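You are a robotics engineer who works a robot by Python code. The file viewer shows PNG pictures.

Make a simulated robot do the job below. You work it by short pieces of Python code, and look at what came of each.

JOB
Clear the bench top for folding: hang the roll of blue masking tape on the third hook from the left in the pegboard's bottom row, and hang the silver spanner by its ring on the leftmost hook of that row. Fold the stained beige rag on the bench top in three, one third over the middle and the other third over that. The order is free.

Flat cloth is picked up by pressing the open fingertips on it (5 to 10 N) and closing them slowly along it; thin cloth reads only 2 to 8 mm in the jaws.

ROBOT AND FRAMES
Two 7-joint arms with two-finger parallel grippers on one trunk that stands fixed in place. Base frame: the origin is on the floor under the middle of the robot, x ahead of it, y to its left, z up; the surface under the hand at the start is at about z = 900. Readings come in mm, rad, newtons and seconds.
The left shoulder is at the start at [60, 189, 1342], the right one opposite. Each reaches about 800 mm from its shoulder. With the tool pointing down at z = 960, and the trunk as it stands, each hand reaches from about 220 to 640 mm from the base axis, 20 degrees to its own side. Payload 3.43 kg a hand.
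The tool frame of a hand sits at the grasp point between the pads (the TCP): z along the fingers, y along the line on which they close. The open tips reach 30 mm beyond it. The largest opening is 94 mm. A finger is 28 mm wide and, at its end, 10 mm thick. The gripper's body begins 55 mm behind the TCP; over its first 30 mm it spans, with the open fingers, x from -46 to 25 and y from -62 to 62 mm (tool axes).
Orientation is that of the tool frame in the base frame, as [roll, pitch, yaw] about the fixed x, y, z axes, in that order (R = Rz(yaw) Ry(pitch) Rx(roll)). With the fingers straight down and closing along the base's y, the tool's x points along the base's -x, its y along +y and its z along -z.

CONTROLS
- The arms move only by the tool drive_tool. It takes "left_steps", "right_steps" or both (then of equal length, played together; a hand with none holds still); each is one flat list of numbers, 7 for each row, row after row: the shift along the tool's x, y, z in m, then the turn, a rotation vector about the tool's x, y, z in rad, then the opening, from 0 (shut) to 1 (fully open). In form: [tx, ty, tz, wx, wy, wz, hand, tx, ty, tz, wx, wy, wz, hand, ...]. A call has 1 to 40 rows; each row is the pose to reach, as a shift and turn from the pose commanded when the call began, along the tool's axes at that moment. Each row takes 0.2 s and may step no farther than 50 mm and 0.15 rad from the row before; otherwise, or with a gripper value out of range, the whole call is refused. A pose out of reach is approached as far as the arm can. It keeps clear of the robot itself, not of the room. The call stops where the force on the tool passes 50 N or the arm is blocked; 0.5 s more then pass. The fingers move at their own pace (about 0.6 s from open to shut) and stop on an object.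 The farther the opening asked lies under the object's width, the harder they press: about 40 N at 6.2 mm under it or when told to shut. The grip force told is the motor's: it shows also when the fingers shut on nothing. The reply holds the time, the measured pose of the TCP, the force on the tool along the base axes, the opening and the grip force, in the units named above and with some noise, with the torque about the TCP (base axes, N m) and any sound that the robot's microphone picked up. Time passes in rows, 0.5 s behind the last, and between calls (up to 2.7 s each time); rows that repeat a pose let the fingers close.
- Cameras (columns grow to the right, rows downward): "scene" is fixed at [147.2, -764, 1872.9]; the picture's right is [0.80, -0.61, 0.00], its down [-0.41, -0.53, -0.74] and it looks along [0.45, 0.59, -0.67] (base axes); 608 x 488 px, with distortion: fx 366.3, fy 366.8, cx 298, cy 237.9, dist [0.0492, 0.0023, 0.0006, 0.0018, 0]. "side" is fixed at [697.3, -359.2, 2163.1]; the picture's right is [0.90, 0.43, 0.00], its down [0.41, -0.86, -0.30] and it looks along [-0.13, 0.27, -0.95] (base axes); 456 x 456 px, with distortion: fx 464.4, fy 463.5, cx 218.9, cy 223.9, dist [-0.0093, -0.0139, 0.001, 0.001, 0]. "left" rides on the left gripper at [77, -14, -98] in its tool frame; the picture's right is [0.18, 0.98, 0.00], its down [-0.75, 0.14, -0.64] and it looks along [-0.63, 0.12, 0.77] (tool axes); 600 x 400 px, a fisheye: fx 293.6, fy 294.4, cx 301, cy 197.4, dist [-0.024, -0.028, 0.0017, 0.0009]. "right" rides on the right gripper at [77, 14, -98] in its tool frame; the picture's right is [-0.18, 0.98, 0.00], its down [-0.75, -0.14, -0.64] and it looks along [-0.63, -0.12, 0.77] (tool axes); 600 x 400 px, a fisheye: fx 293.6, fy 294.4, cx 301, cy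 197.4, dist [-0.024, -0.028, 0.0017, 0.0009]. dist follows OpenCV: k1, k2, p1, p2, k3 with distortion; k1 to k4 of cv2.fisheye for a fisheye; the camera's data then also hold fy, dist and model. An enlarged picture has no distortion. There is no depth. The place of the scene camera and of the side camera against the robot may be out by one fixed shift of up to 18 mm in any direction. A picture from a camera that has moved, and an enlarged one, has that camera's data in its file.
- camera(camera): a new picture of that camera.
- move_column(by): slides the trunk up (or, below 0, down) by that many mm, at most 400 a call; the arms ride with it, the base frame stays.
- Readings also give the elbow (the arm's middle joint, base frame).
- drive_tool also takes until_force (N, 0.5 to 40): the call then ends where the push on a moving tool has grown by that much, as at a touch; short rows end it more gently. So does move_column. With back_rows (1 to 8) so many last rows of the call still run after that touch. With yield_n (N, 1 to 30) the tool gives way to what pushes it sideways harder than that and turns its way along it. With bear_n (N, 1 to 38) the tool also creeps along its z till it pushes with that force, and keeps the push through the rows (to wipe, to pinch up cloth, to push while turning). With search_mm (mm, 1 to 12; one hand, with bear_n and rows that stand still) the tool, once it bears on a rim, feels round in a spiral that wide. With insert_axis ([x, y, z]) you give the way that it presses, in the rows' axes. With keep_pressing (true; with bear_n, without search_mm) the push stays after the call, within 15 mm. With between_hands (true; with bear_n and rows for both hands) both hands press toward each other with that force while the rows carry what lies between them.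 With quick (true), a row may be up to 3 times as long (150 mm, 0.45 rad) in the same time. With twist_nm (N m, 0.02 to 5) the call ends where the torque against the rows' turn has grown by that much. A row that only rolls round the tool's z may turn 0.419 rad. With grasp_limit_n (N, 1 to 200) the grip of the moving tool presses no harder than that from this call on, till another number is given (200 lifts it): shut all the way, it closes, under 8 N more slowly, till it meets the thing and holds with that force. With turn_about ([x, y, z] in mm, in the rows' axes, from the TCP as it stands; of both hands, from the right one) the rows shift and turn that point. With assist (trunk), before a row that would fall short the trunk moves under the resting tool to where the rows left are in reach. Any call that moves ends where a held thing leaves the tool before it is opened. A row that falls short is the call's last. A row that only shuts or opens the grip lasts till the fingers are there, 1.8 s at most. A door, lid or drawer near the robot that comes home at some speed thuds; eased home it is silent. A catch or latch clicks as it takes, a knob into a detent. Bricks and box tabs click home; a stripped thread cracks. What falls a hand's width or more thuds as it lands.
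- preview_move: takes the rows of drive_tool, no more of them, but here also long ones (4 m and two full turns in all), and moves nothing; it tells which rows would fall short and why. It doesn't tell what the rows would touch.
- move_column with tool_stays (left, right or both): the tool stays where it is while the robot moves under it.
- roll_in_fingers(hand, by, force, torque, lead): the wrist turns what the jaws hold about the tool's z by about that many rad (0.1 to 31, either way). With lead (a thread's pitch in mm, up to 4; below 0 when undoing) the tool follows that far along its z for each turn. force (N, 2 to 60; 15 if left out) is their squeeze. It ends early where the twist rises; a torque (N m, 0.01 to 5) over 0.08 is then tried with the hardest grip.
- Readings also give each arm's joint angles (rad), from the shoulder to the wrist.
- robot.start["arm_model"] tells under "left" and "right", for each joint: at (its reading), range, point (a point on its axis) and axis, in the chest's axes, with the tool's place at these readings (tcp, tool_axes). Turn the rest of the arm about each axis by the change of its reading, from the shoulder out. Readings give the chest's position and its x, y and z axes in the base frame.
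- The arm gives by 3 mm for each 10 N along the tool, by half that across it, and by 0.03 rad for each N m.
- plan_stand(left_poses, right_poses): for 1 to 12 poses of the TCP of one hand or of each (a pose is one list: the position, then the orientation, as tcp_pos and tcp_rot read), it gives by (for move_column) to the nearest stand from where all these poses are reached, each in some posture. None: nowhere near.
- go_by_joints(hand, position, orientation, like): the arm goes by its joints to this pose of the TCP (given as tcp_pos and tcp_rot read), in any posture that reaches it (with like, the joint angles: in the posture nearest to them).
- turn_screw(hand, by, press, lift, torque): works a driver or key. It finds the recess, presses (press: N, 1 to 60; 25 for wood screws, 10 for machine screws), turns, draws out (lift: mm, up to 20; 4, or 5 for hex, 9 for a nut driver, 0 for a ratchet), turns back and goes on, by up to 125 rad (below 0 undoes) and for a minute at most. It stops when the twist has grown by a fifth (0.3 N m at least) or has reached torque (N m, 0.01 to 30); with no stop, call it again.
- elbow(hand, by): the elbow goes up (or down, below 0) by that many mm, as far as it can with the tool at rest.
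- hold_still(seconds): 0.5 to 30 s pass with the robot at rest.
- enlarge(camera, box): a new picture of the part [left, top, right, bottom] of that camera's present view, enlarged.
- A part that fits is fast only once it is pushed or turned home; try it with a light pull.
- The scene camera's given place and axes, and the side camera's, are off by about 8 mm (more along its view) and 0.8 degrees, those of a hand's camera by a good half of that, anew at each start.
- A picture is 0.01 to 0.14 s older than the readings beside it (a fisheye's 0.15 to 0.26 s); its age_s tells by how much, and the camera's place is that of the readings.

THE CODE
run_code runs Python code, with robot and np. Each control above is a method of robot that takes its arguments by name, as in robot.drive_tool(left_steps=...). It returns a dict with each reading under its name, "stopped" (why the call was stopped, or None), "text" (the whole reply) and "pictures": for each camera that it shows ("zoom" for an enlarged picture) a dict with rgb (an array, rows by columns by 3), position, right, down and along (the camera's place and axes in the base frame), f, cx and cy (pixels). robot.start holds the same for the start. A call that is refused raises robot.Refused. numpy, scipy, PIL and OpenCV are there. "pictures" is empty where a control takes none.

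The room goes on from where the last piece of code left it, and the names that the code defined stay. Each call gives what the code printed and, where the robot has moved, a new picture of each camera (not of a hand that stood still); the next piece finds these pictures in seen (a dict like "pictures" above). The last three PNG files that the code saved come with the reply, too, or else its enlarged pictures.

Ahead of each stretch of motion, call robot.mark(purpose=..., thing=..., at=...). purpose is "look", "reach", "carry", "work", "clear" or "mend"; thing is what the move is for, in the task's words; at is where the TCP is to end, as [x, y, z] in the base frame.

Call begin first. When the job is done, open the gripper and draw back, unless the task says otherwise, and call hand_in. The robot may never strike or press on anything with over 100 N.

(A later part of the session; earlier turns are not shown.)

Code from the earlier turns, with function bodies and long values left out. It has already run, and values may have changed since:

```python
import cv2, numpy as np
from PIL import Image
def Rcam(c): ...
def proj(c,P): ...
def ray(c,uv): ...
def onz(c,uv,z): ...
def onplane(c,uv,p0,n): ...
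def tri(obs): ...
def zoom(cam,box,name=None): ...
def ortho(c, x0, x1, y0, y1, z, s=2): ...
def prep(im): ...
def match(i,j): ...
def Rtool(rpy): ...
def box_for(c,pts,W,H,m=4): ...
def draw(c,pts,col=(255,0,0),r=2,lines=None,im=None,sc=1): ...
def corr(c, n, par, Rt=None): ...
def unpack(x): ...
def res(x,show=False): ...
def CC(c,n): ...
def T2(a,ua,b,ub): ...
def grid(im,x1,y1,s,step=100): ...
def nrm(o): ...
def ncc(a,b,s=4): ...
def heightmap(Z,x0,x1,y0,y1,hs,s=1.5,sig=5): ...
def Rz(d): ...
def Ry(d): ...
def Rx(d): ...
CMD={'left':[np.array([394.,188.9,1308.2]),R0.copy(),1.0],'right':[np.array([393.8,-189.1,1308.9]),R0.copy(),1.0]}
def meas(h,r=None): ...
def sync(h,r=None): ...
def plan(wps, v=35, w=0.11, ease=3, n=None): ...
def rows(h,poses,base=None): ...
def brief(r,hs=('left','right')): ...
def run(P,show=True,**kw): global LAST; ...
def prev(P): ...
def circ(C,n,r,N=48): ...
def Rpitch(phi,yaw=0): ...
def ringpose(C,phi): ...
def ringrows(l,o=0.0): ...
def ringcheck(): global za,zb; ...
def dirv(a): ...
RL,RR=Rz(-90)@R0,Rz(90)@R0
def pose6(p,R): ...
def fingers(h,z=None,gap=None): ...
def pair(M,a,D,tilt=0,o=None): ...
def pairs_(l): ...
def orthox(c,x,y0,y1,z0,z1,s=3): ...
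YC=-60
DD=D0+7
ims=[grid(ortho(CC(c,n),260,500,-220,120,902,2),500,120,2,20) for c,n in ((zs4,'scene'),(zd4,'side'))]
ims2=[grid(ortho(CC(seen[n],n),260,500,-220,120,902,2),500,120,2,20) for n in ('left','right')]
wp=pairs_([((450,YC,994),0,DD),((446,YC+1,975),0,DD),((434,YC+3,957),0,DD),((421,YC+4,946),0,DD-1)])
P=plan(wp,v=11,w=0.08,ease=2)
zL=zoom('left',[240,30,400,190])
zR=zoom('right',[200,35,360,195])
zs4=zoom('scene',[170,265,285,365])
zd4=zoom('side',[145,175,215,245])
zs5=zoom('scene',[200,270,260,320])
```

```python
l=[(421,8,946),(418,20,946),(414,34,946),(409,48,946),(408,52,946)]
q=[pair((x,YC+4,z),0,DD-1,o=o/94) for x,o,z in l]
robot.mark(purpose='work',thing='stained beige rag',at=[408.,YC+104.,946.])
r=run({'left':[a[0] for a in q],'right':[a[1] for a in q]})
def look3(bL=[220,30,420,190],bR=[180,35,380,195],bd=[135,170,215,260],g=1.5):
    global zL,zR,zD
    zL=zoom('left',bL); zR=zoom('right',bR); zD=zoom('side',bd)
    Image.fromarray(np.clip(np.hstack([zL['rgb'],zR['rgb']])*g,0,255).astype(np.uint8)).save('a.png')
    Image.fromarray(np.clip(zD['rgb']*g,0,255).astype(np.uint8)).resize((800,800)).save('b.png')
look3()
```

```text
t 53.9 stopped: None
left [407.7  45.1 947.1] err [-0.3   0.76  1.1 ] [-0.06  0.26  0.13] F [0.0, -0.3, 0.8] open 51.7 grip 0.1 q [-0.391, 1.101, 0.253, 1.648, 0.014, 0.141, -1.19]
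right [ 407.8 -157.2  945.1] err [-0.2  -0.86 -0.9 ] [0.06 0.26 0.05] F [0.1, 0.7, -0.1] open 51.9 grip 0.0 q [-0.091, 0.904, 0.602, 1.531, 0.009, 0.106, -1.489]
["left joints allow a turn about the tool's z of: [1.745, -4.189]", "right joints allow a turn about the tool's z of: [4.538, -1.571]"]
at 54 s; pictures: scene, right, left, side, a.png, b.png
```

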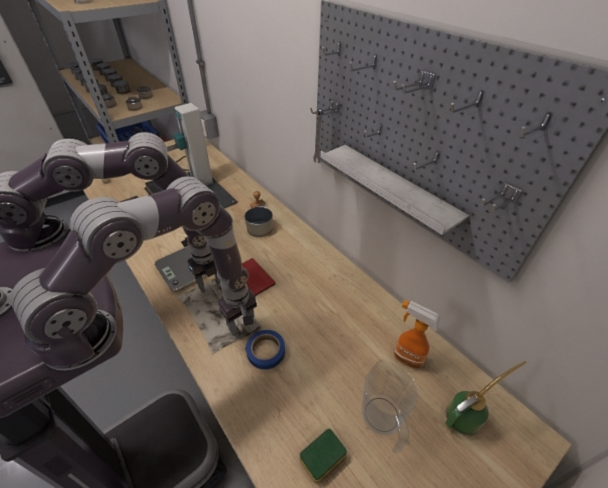

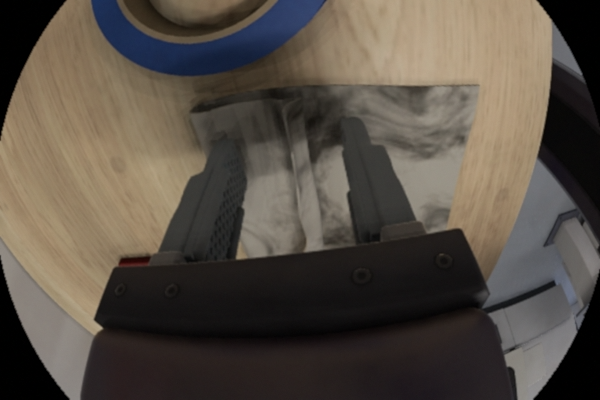

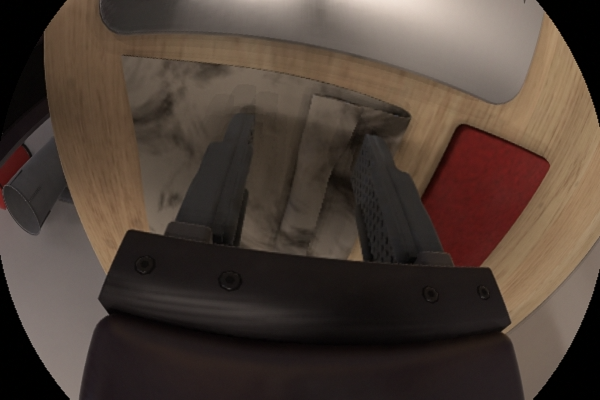

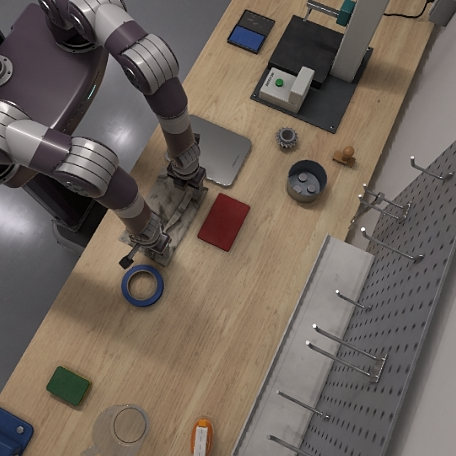

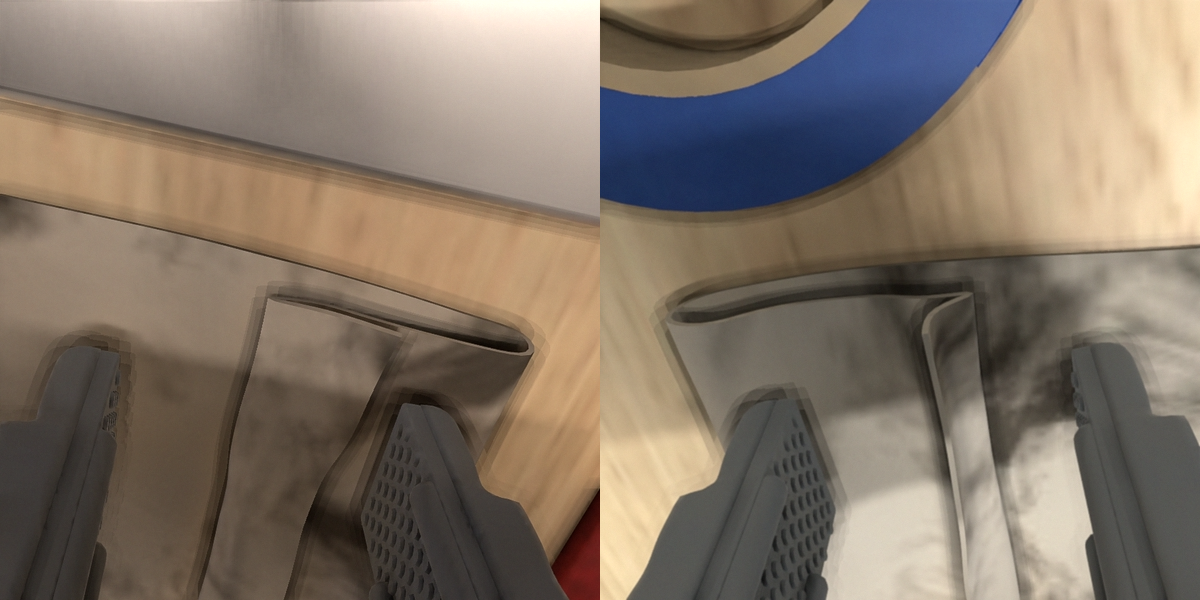

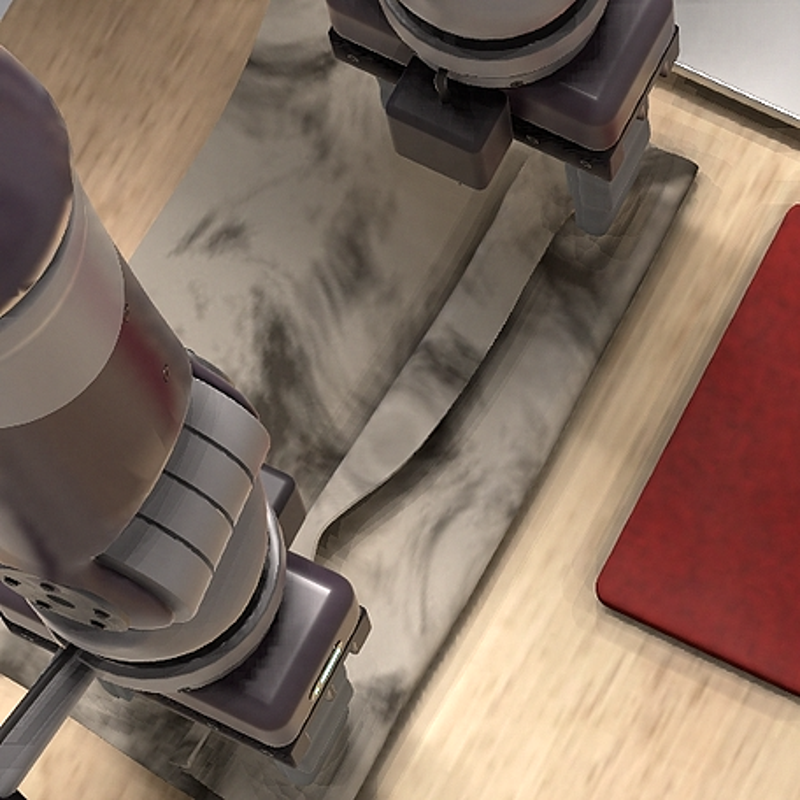

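```python
l=[(408,940,DD-14),(406,936,DD-28),(402,934.5,DD-34),(395,934.3,DD-34),(387,934.3,DD-34),(379,934.5,DD-34),(372,935.2,DD-34)]
q=[pair((x,YC+3,z),0,D,o=52/94) for x,z,D in l]
robot.mark(purpose='work',thing='stained beige rag',at=[372.,YC+87.,935.])
r=run({'left':[a[0] for a in q],'right':[a[1] for a in q]})
look3(bL=[220,5,460,190],bR=[140,5,380,195])
```

```text
t 55.6 stopped: None
left [372.5  27.4 933. ] err [ 0.5   0.56 -2.2 ] [-0.06  0.26  0.13] F [-0.3, 0.1, 0.1] open 51.7 grip 0.0 q [-0.476, 1.094, 0.305, 1.696, 0.044, 0.047, -1.136]
right [ 369.  -140.3  934.9] err [-3.    0.54 -0.3 ] [-0.    0.26  0.05] F [-1.0, -0.4, -0.3] open 51.9 grip 0.0 q [-0.155, 0.878, 0.684, 1.592, 0.035, -0.009, -1.45]
["left joints allow a turn about the tool's z of: [2.967, -3.142]", "right joints allow a turn about the tool's z of: [6.283, -4.363]"]
at 56 s; pictures: scene, right, left, side, a.png, b.png
```

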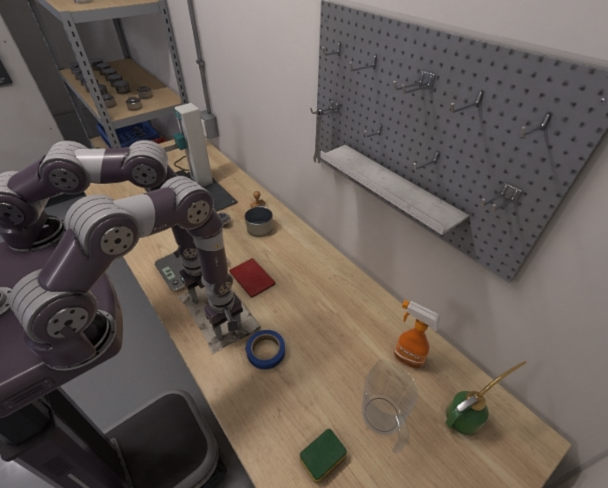

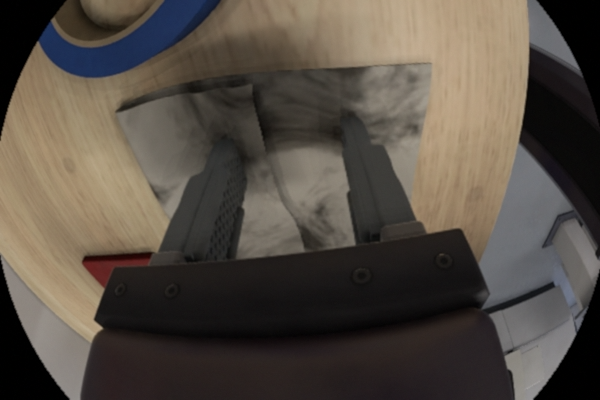

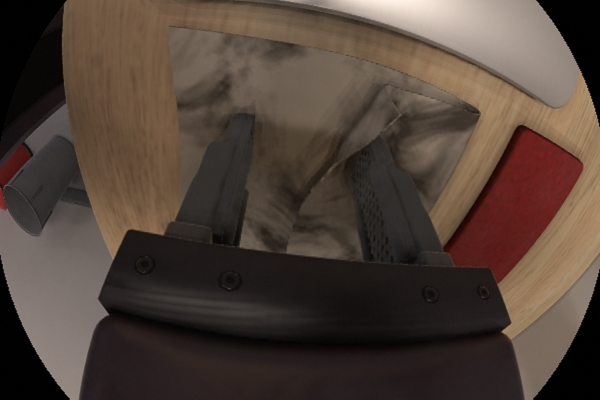

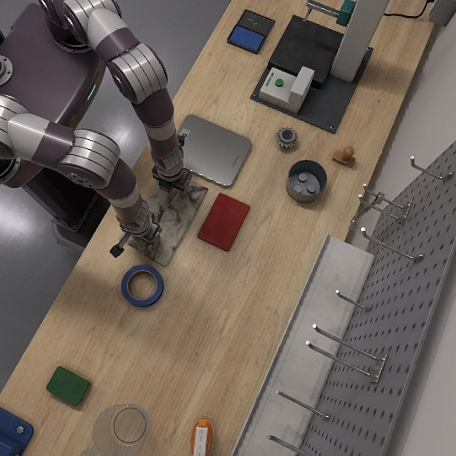

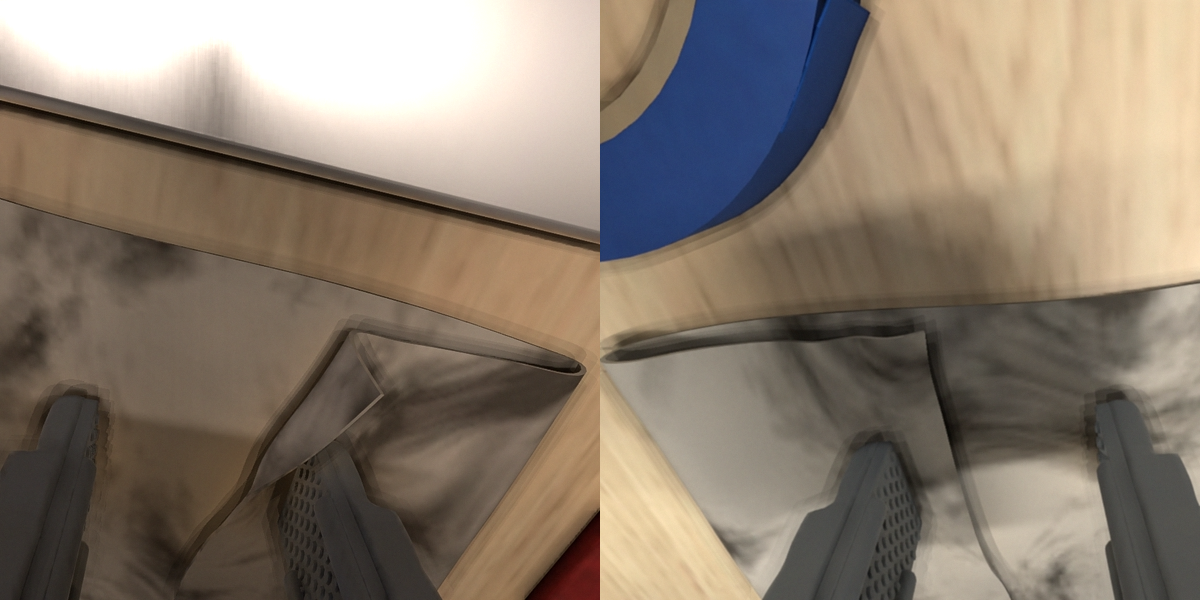

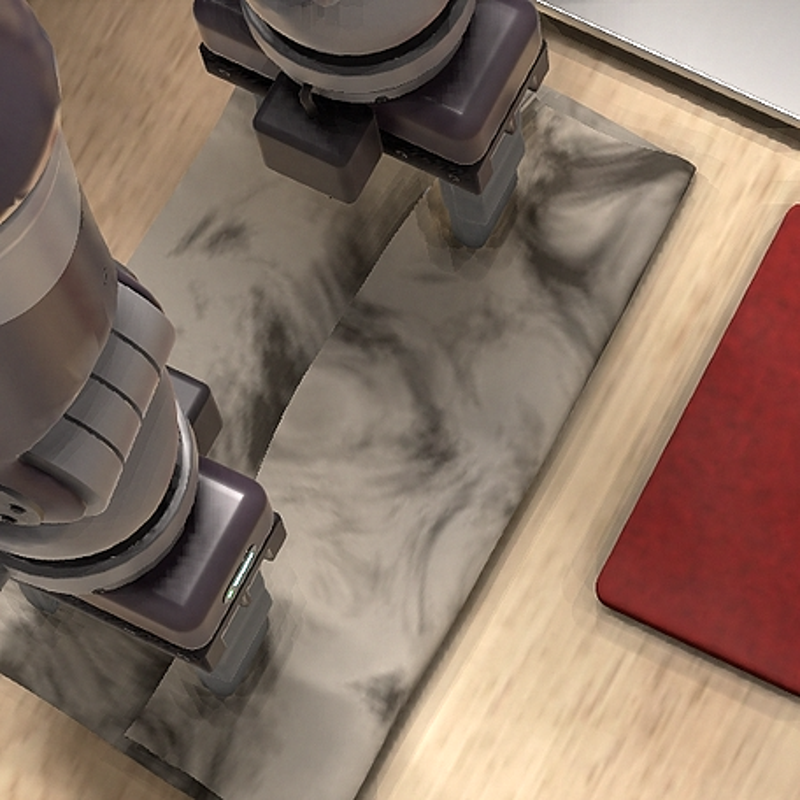

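```python
zs5=zoom('scene',[170,265,285,365]); zd5=zoom('side',[105,155,215,275])
zL2=zoom('left',[150,5,330,260]); zR2=zoom('right',[290,20,450,260])
ims=[grid(np.clip(ortho(CC(c,n),270,480,-210,100,902,2.2)*1.3,0,255).astype(np.uint8),480,100,2.2,20) for c,n in ((zs5,'scene'),(zd5,'side'),(zL2,'left'),(zR2,'right'))]
Image.fromarray(np.vstack([np.hstack(ims[:2]),np.hstack(ims[2:])])).save('a.png')
```

```text
at 56 s; pictures: a.png
```

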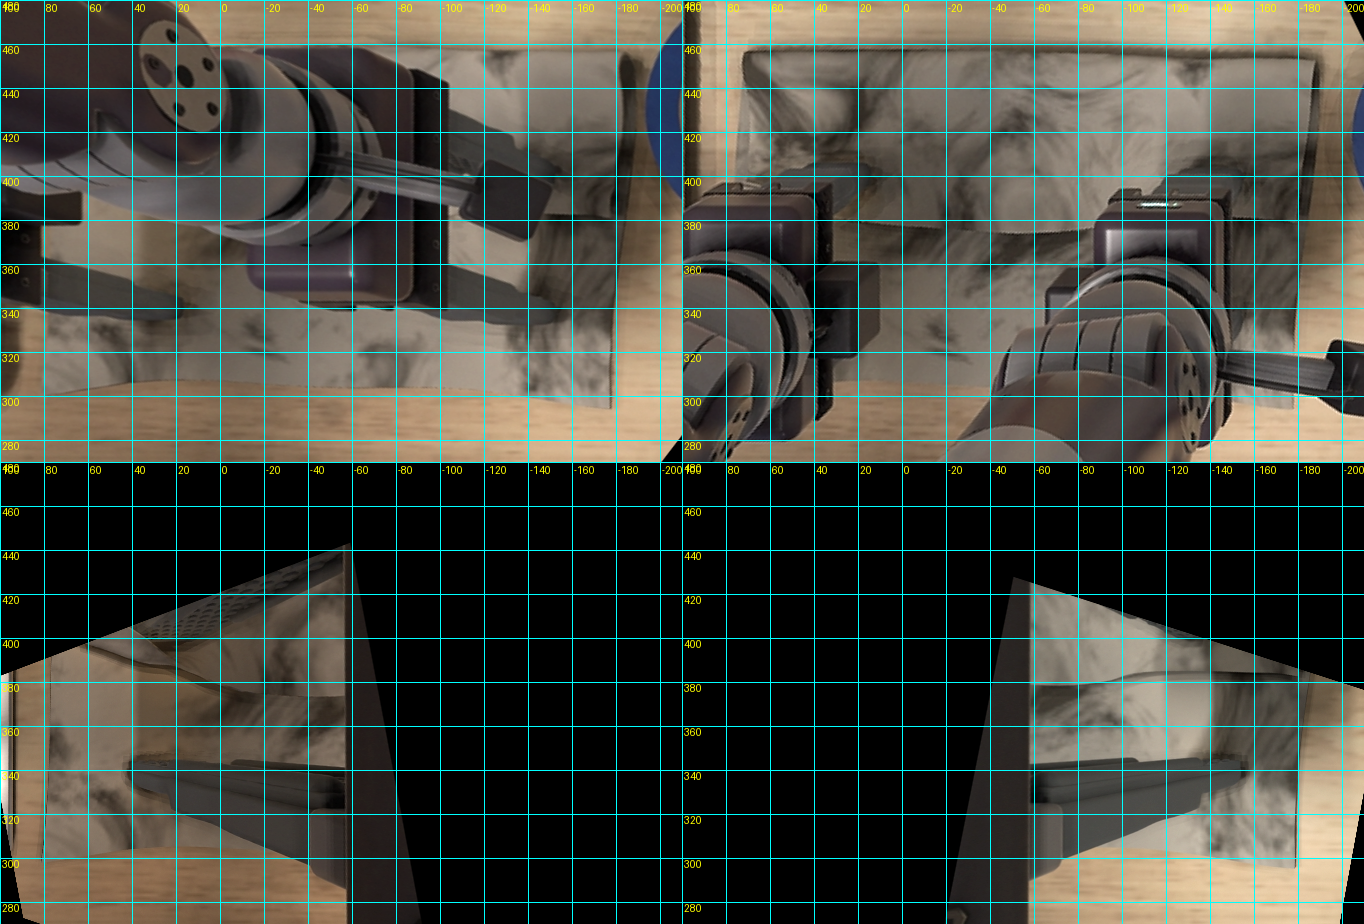

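```python
OP=26
gL=np.array([321.3,52,0]); gR=np.array([316.0,-149,0])
robot.mark(purpose='work',thing='stained beige rag',at=[float(gL[0]),float(gL[1]),944.])
Lr=[((365,35,936),52),((357,44,936.5),52),((348,50,938.5),52),((338,52,942),44),((328,52,945),34),((322.5,52,945),OP),((321.3,52,943),OP)]
Rr_=[((366,-142,938),52),((358,-144,942),52),((348,-146,945),48),((336,-148,946),40),((325,-149,946),32),((318,-149,945),OP),((316,-149,943),OP)]
r=run({'left':[(np.array(p,float),RL,o/94) for p,o in Lr],'right':[(np.array(p,float),RR,o/94) for p,o in Rr_]})
def footlook(bL=[220,20,480,260],bR=[120,20,400,260]):
    global zL,zR
    zL=zoom('left',bL); zR=zoom('right',bR); ims=[]
    for h,z in (('left',zL),('right',zR)):
        c=CC(z,h); c['rgb']=np.clip(c['rgb']*1.4,0,255).astype(np.uint8); im=None
        for q in fingers(h,901.5): im=draw(c,q,lines=True,r=1,im=im)
        ims.append(np.array(im))
    Image.fromarray(np.hstack(ims)).save('a.png')
footlook()
zd5=zoom('side',[105,155,215,275]); Image.fromarray(np.clip(zd5['rgb']*1.4,0,255).astype(np.uint8)).save('b.png')
```

```text
t 57.6 stopped: None
left [321.   53.3 941.3] err [-0.3  1.3 -1.7] [-0.11  0.03  0.24] F [0.1, -0.4, 0.1] open 25.3 grip 0.0 q [-0.478, 1.049, 0.382, 1.862, -0.009, -0.155, -1.08]
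right [ 315.6 -150.   944. ] err [-0.4 -1.   1. ] [0.06 0.26 0.05] F [1.2, -0.5, -0.2] open 25.8 grip 0.0 q [-0.152, 0.81, 0.799, 1.712, -0.007, -0.178, -1.41]
["left joints allow a turn about the tool's z of: [1.92, -4.014]", "right joints allow a turn about the tool's z of: [4.363, -1.571]"]
at 58 s; pictures: scene, right, left, side, a.png, b.png
```

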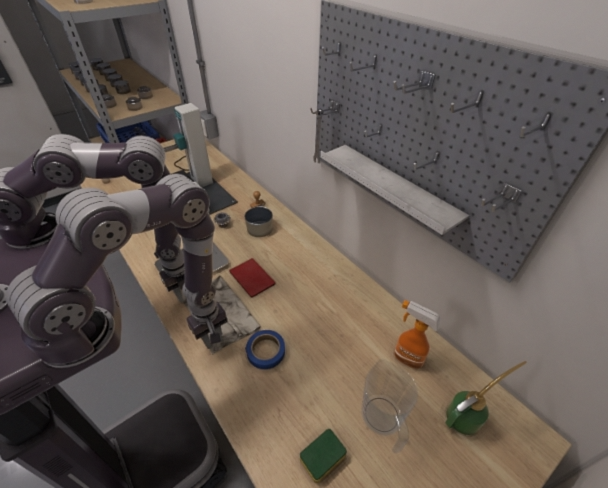

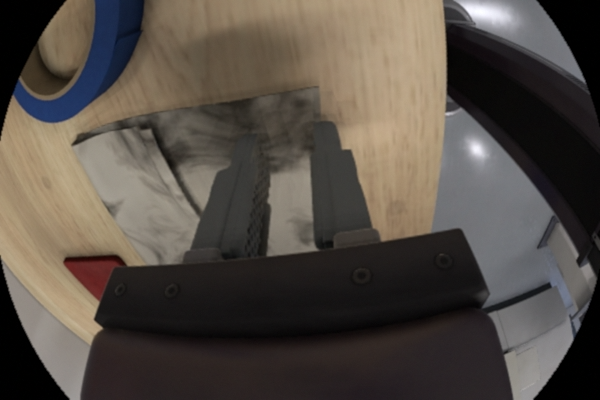

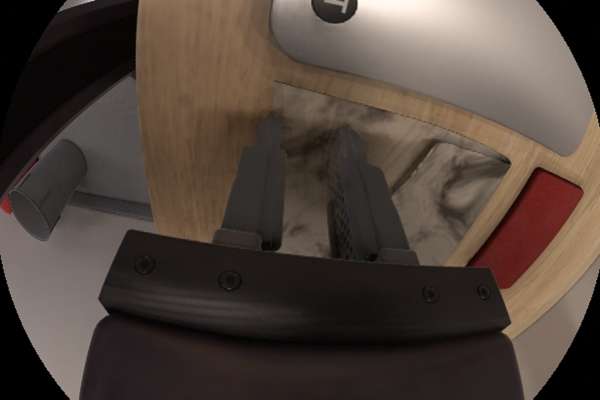

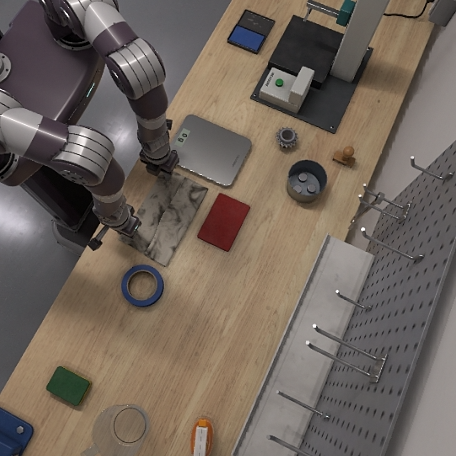

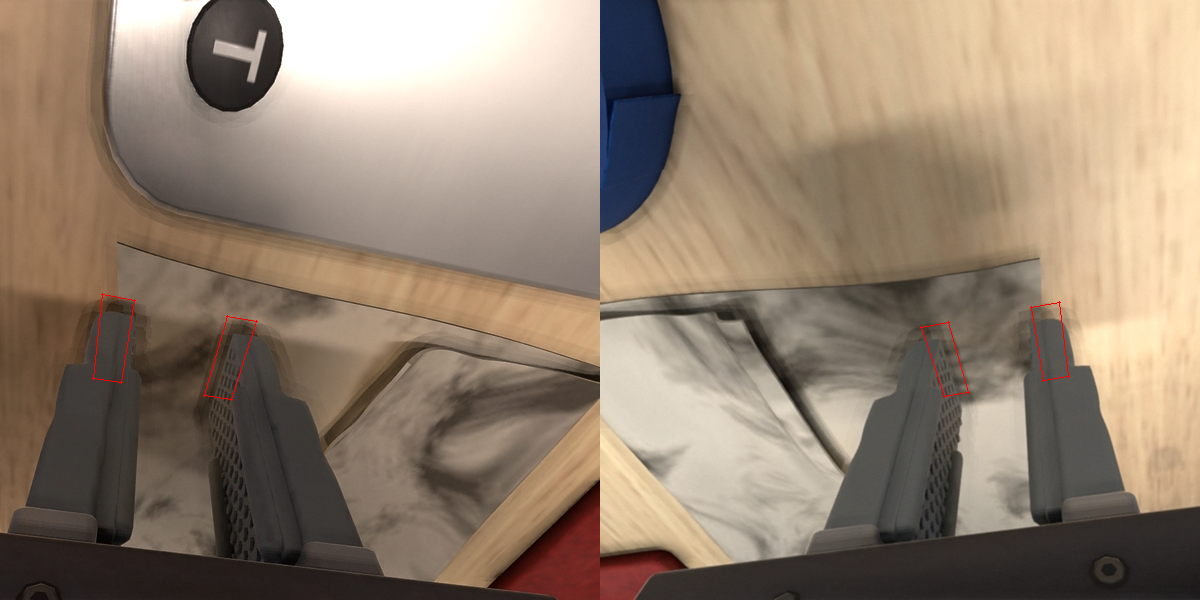

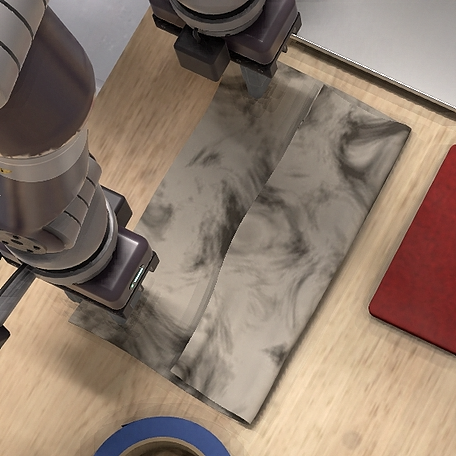

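```python
tl=np.array([322.5,52,933.5]); tr=np.array([318.8,-149,932.0])
robot.mark(purpose='reach',thing='stained beige rag',at=[float(tl[0]),float(tl[1]),931.])
P=plan({'left':[(tl,RL,28)],'right':[(tr,RR,26)]},v=6,ease=1)
P['left']=[(p,R,26/94) for p,R,o in P['left']]
ops=[26]*4+[22,18,14,10,6,0,0,0]
r=run(P)
r=run({'left':[(tl,RL,x/94) for x in ops],'right':[(tr,RR,x/94) for x in ops]},bear_n=7)
look3(bL=[240,40,500,240],bR=[100,40,360,240],bd=[105,155,215,275])
```

```text
t 58.6 stopped: None
left [322.6  52.7 931.9] err [ 0.1  0.7 -1.6] [-0.11  0.03  0.24] F [0.4, -0.4, -0.9] open 25.3 grip 0.1 q [-0.476, 1.08, 0.382, 1.831, -0.009, -0.155, -1.082]
right [ 319.2 -149.9  932.2] err [ 0.4 -0.9  0.2] [0.06 0.26 0.05] F [-0.3, 0.3, 0.5] open 25.8 grip 0.0 q [-0.152, 0.853, 0.798, 1.67, -0.007, -0.178, -1.412]
["left joints allow a turn about the tool's z of: [1.92, -4.014]", "right joints allow a turn about the tool's z of: [4.363, -1.571]"]
t 62.4 stopped: None
left [322.6  52.5 932.1] err [ 0.1  0.5 -1.4] [-0.23 -0.15  0.01] F [1.2, 0.4, 8.0] open 1.9 grip 40.0 q [-0.478, 1.084, 0.384, 1.827, -0.003, -0.159, -1.086]
right [ 318.  -149.4  931.2] err [-0.8 -0.4 -0.8] [-0.11  0.21  0.22] F [-0.1, 0.7, 8.6] open 2.0 grip 40.2 q [-0.152, 0.859, 0.798, 1.665, 0.0, -0.176, -1.424]
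["left joints allow a turn about the tool's z of: [1.92, -4.014]", "right joints allow a turn about the tool's z of: [4.363, -1.571]"]
at 62 s; pictures: scene, right, left, side, a.png, b.png
```

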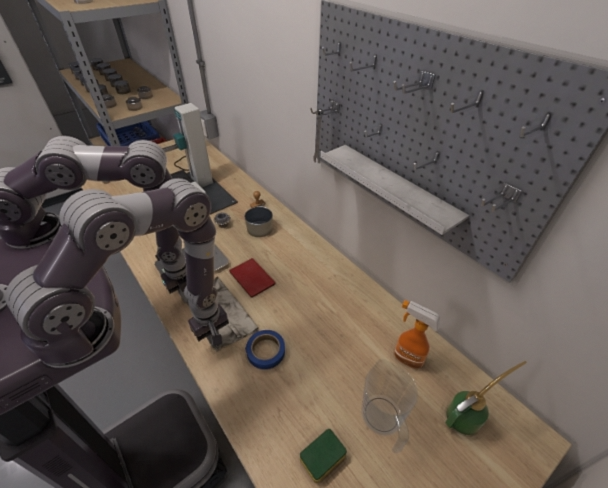

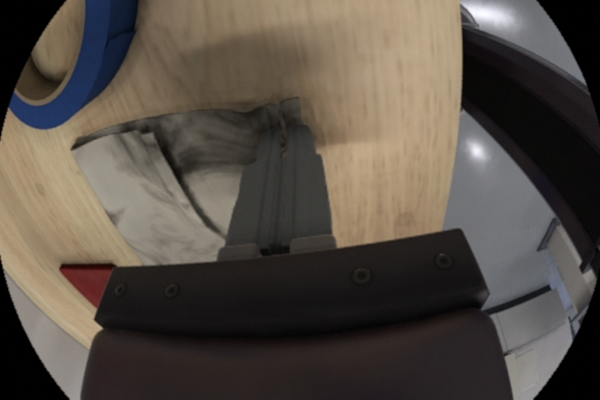

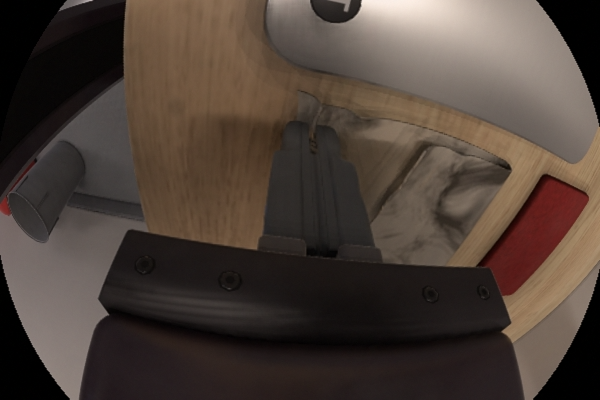

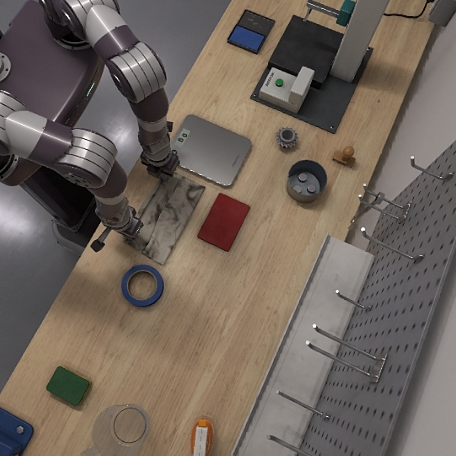

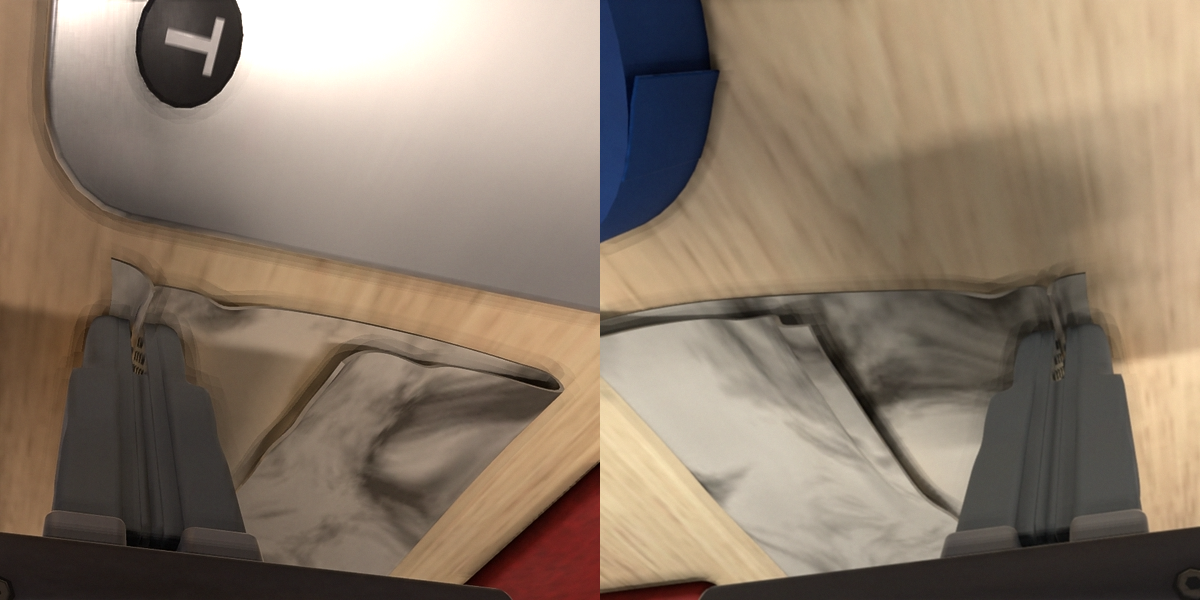

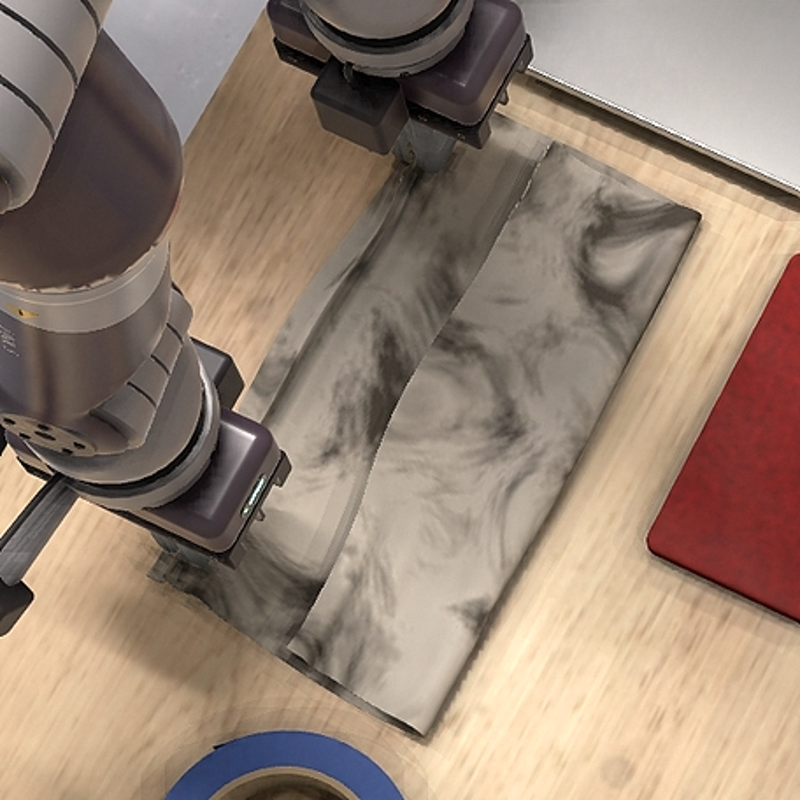

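```python
zs5=zoom('scene',[195,272,275,348])
ims=[grid(np.clip(ortho(CC(c,n),280,470,-205,95,904,2.3)*1.4,0,255).astype(np.uint8),470,95,2.3,20) for c,n in ((zs5,'scene'),(zD,'side'),(zL,'left'),(zR,'right'))]
Image.fromarray(np.vstack([np.hstack(ims[:2]),np.hstack(ims[2:])])).save('a.png')
k=456/800
print('left flap corner',tri([(CC(zD,'side'),(552*k,142*k)),(CC(zL,'left'),(341,360))]))
print('right flap corner',tri([(CC(zD,'side'),(288*k,649*k)),(CC(zR,'right'),(214,326))]))
z1=zoom('left',[380,125,470,215]); Image.fromarray(np.clip(z1['rgb']*1.7,0,255).astype(np.uint8)).save('b.png')
```

```text
left flap corner (array([375.71,  71.36, 914.18]), array([1.22, 1.22]))
right flap corner (array([ 379.96, -181.55,  913.15]), array([0.47, 0.47]))
at 62 s; pictures: a.png, b.png
```

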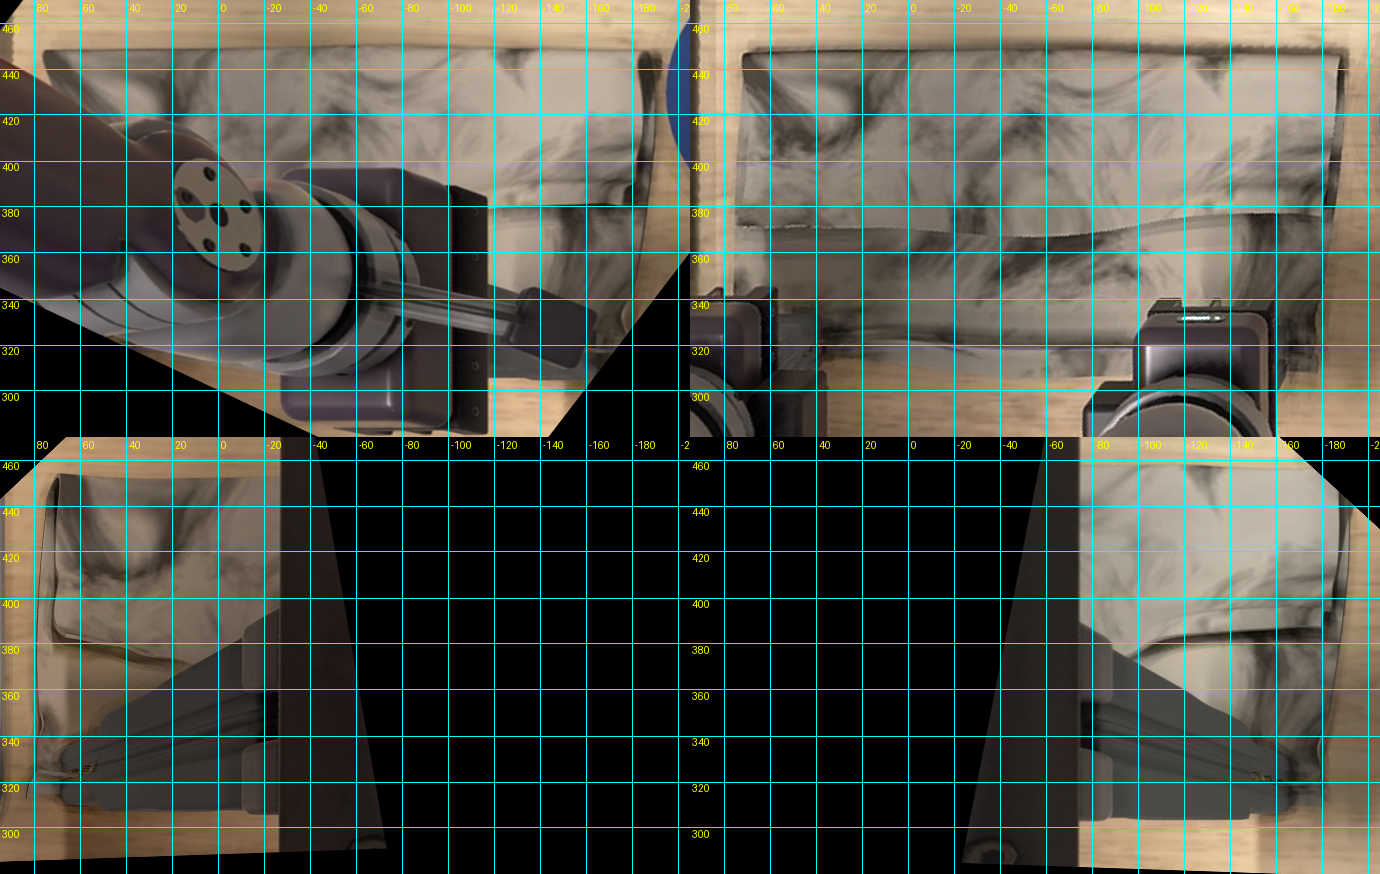

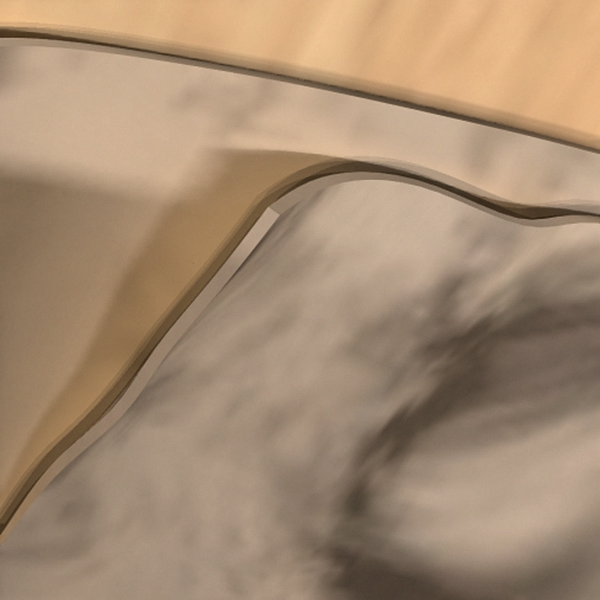

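```python
CMD['left'][0][2]=931.0; CMD['right'][0][2]=928.8
def two(l): # (dx-left x, right x, y shift, tip height)
    return {'left':[((xl,52+dy,930+h+0.8),RL,None) for xl,xr,dy,h in l],'right':[((xr,-149+dy,930+h-0.3),RR,None) for xl,xr,dy,h in l]}
P=plan(two([(327,323,0,20),(343,341,-1,41),(368,368,-3,51),(394,397,-5,43),(409,413,-6.5,29),(416,420.5,-7,20)]),v=13,ease=2.5)
prev(P)
robot.mark(purpose='work',thing='stained beige rag',at=[416.,45.,951.])
r=run(P)
look3(bL=[210,30,410,200],bR=[190,35,390,205],bd=[125,165,215,275])
```

```text
14 rows: every row is in reach
t 65.5 stopped: None
left [415.4  46.5 949. ] err [-0.6  1.5 -1.8] [ 0.   -0.03  0.13] F [-0.6, -0.1, 0.0] open 1.9 grip 40.0 q [-0.38, 1.143, 0.223, 1.627, 0.014, 0.147, -1.203]
right [ 419.5 -155.9  949.6] err [-1.   0.1 -0.1] [-0.11  0.32  0.1 ] F [0.6, 0.7, 0.8] open 2.0 grip 39.9 q [-0.093, 0.93, 0.604, 1.464, -0.003, 0.145, -1.478]
["left joints allow a turn about the tool's z of: [1.745, -4.189]", "right joints allow a turn about the tool's z of: [4.363, -1.571]"]
at 66 s; pictures: scene, right, left, side, a.png, b.png
```

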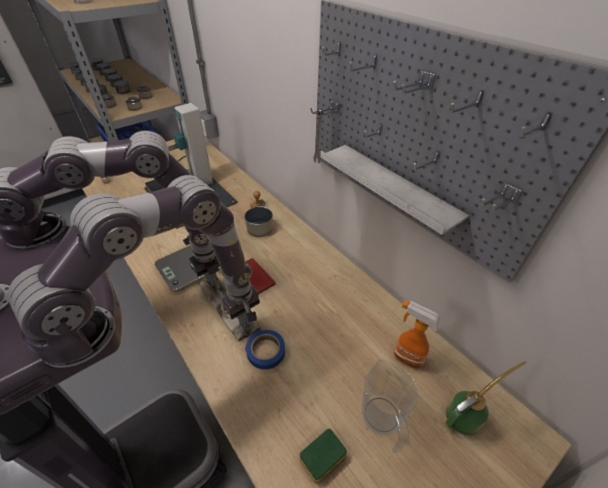

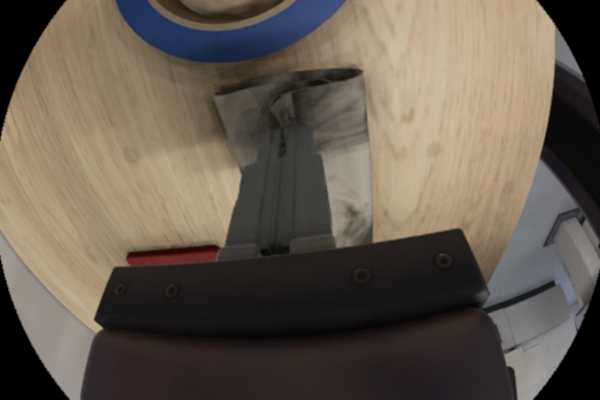

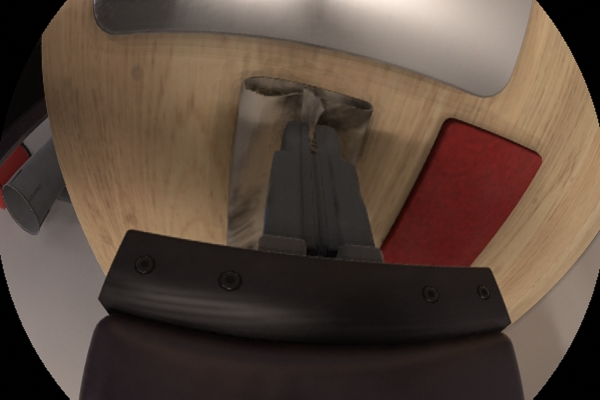

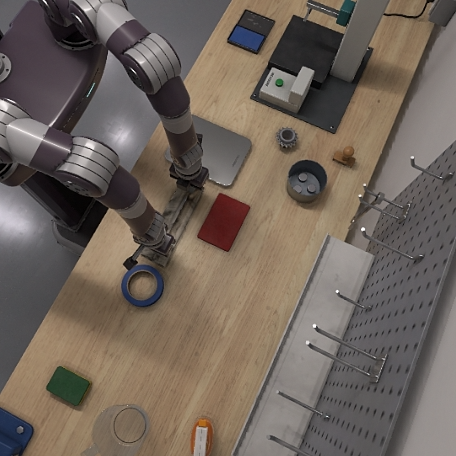

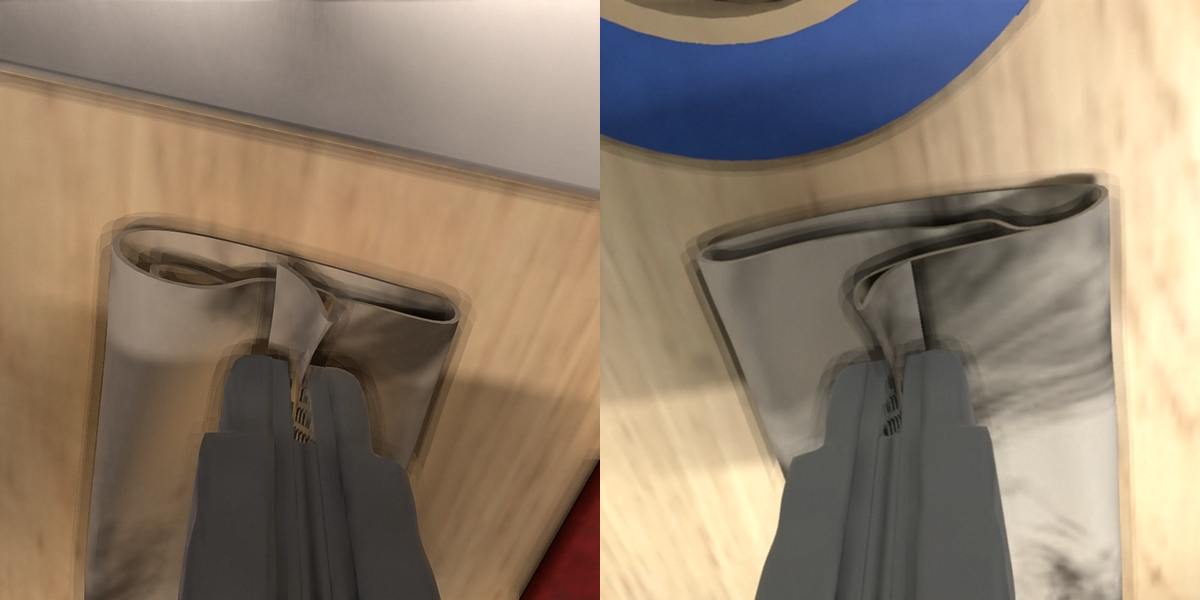

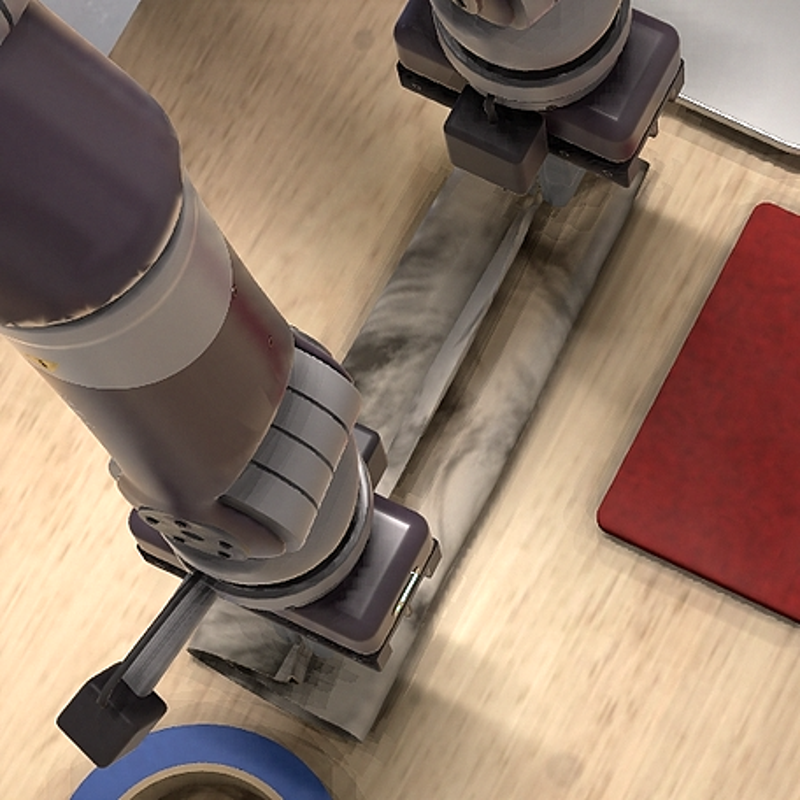

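```python
for h,z,uv in (('left',zL,[(460,318),(112,245),(332,305),(275,265)]),('right',zR,[(98,255),(509,190),(253,295),(311,262)])):
    c=CC(z,h); print(h,onz(c,uv[:1],905),onz(c,uv[1:2],907),onz(c,uv[2:3],912),onz(c,uv[3:],918))
zs5=zoom('scene',[205,290,275,350]); Image.fromarray(np.clip(zs5['rgb']*1.5,0,255).astype(np.uint8)).save('a.png')
```

```text
left [[447.81  67.66 905.  ]] [[379.01  69.81 907.  ]] [[420.81  68.18 912.  ]] [[408.41  75.52 918.  ]]
right [[ 454.03 -191.24  905.  ]] [[ 376.2  -189.11  907.  ]] [[ 425.58 -180.7   912.  ]] [[ 413.02 -186.79  918.  ]]
at 66 s; pictures: a.png
```

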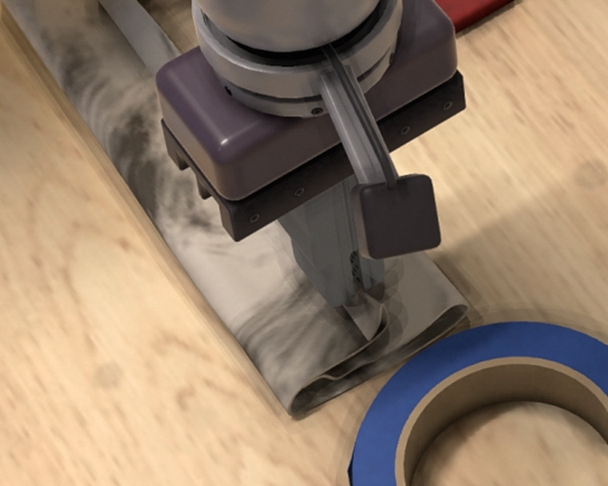

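```python
l=[(0,8,0),(3,20,-1),(8,34,-2),(14,48,-3),(15,52,-3)]
pl,pr=CMD['left'][0].copy(),CMD['right'][0].copy()
robot.mark(purpose='work',thing='stained beige rag',at=[float(pl[0]+15),float(pl[1]),float(pl[2]-3)])
r=run({'left':[(pl+[dx,0,dz],RL,o/94) for dx,o,dz in l],'right':[(pr+[dx,0,dz],RR,o/94) for dx,o,dz in l]})
look3(bL=[190,30,390,200],bR=[210,35,410,205],bd=[125,165,215,275])
```

```text
t 67.2 stopped: None
left [431.2  45.1 946.8] err [ 0.2  0.1 -1. ] [-0.12  0.26  0.18] F [-0.7, 0.1, 0.0] open 51.9 grip 0.1 q [-0.367, 1.178, 0.197, 1.566, 0.012, 0.204, -1.213]
right [ 435.2 -156.6  947.5] err [-0.3 -0.6  0.8] [ 0.34  0.03 -0.18] F [0.3, -0.6, -0.3] open 51.7 grip 0.1 q [-0.086, 0.969, 0.576, 1.415, 0.024, 0.182, -1.506]
["left joints allow a turn about the tool's z of: [1.745, -4.189]", "right joints allow a turn about the tool's z of: [4.363, -1.396]"]
at 67 s; pictures: scene, right, left, side, a.png, b.png
```

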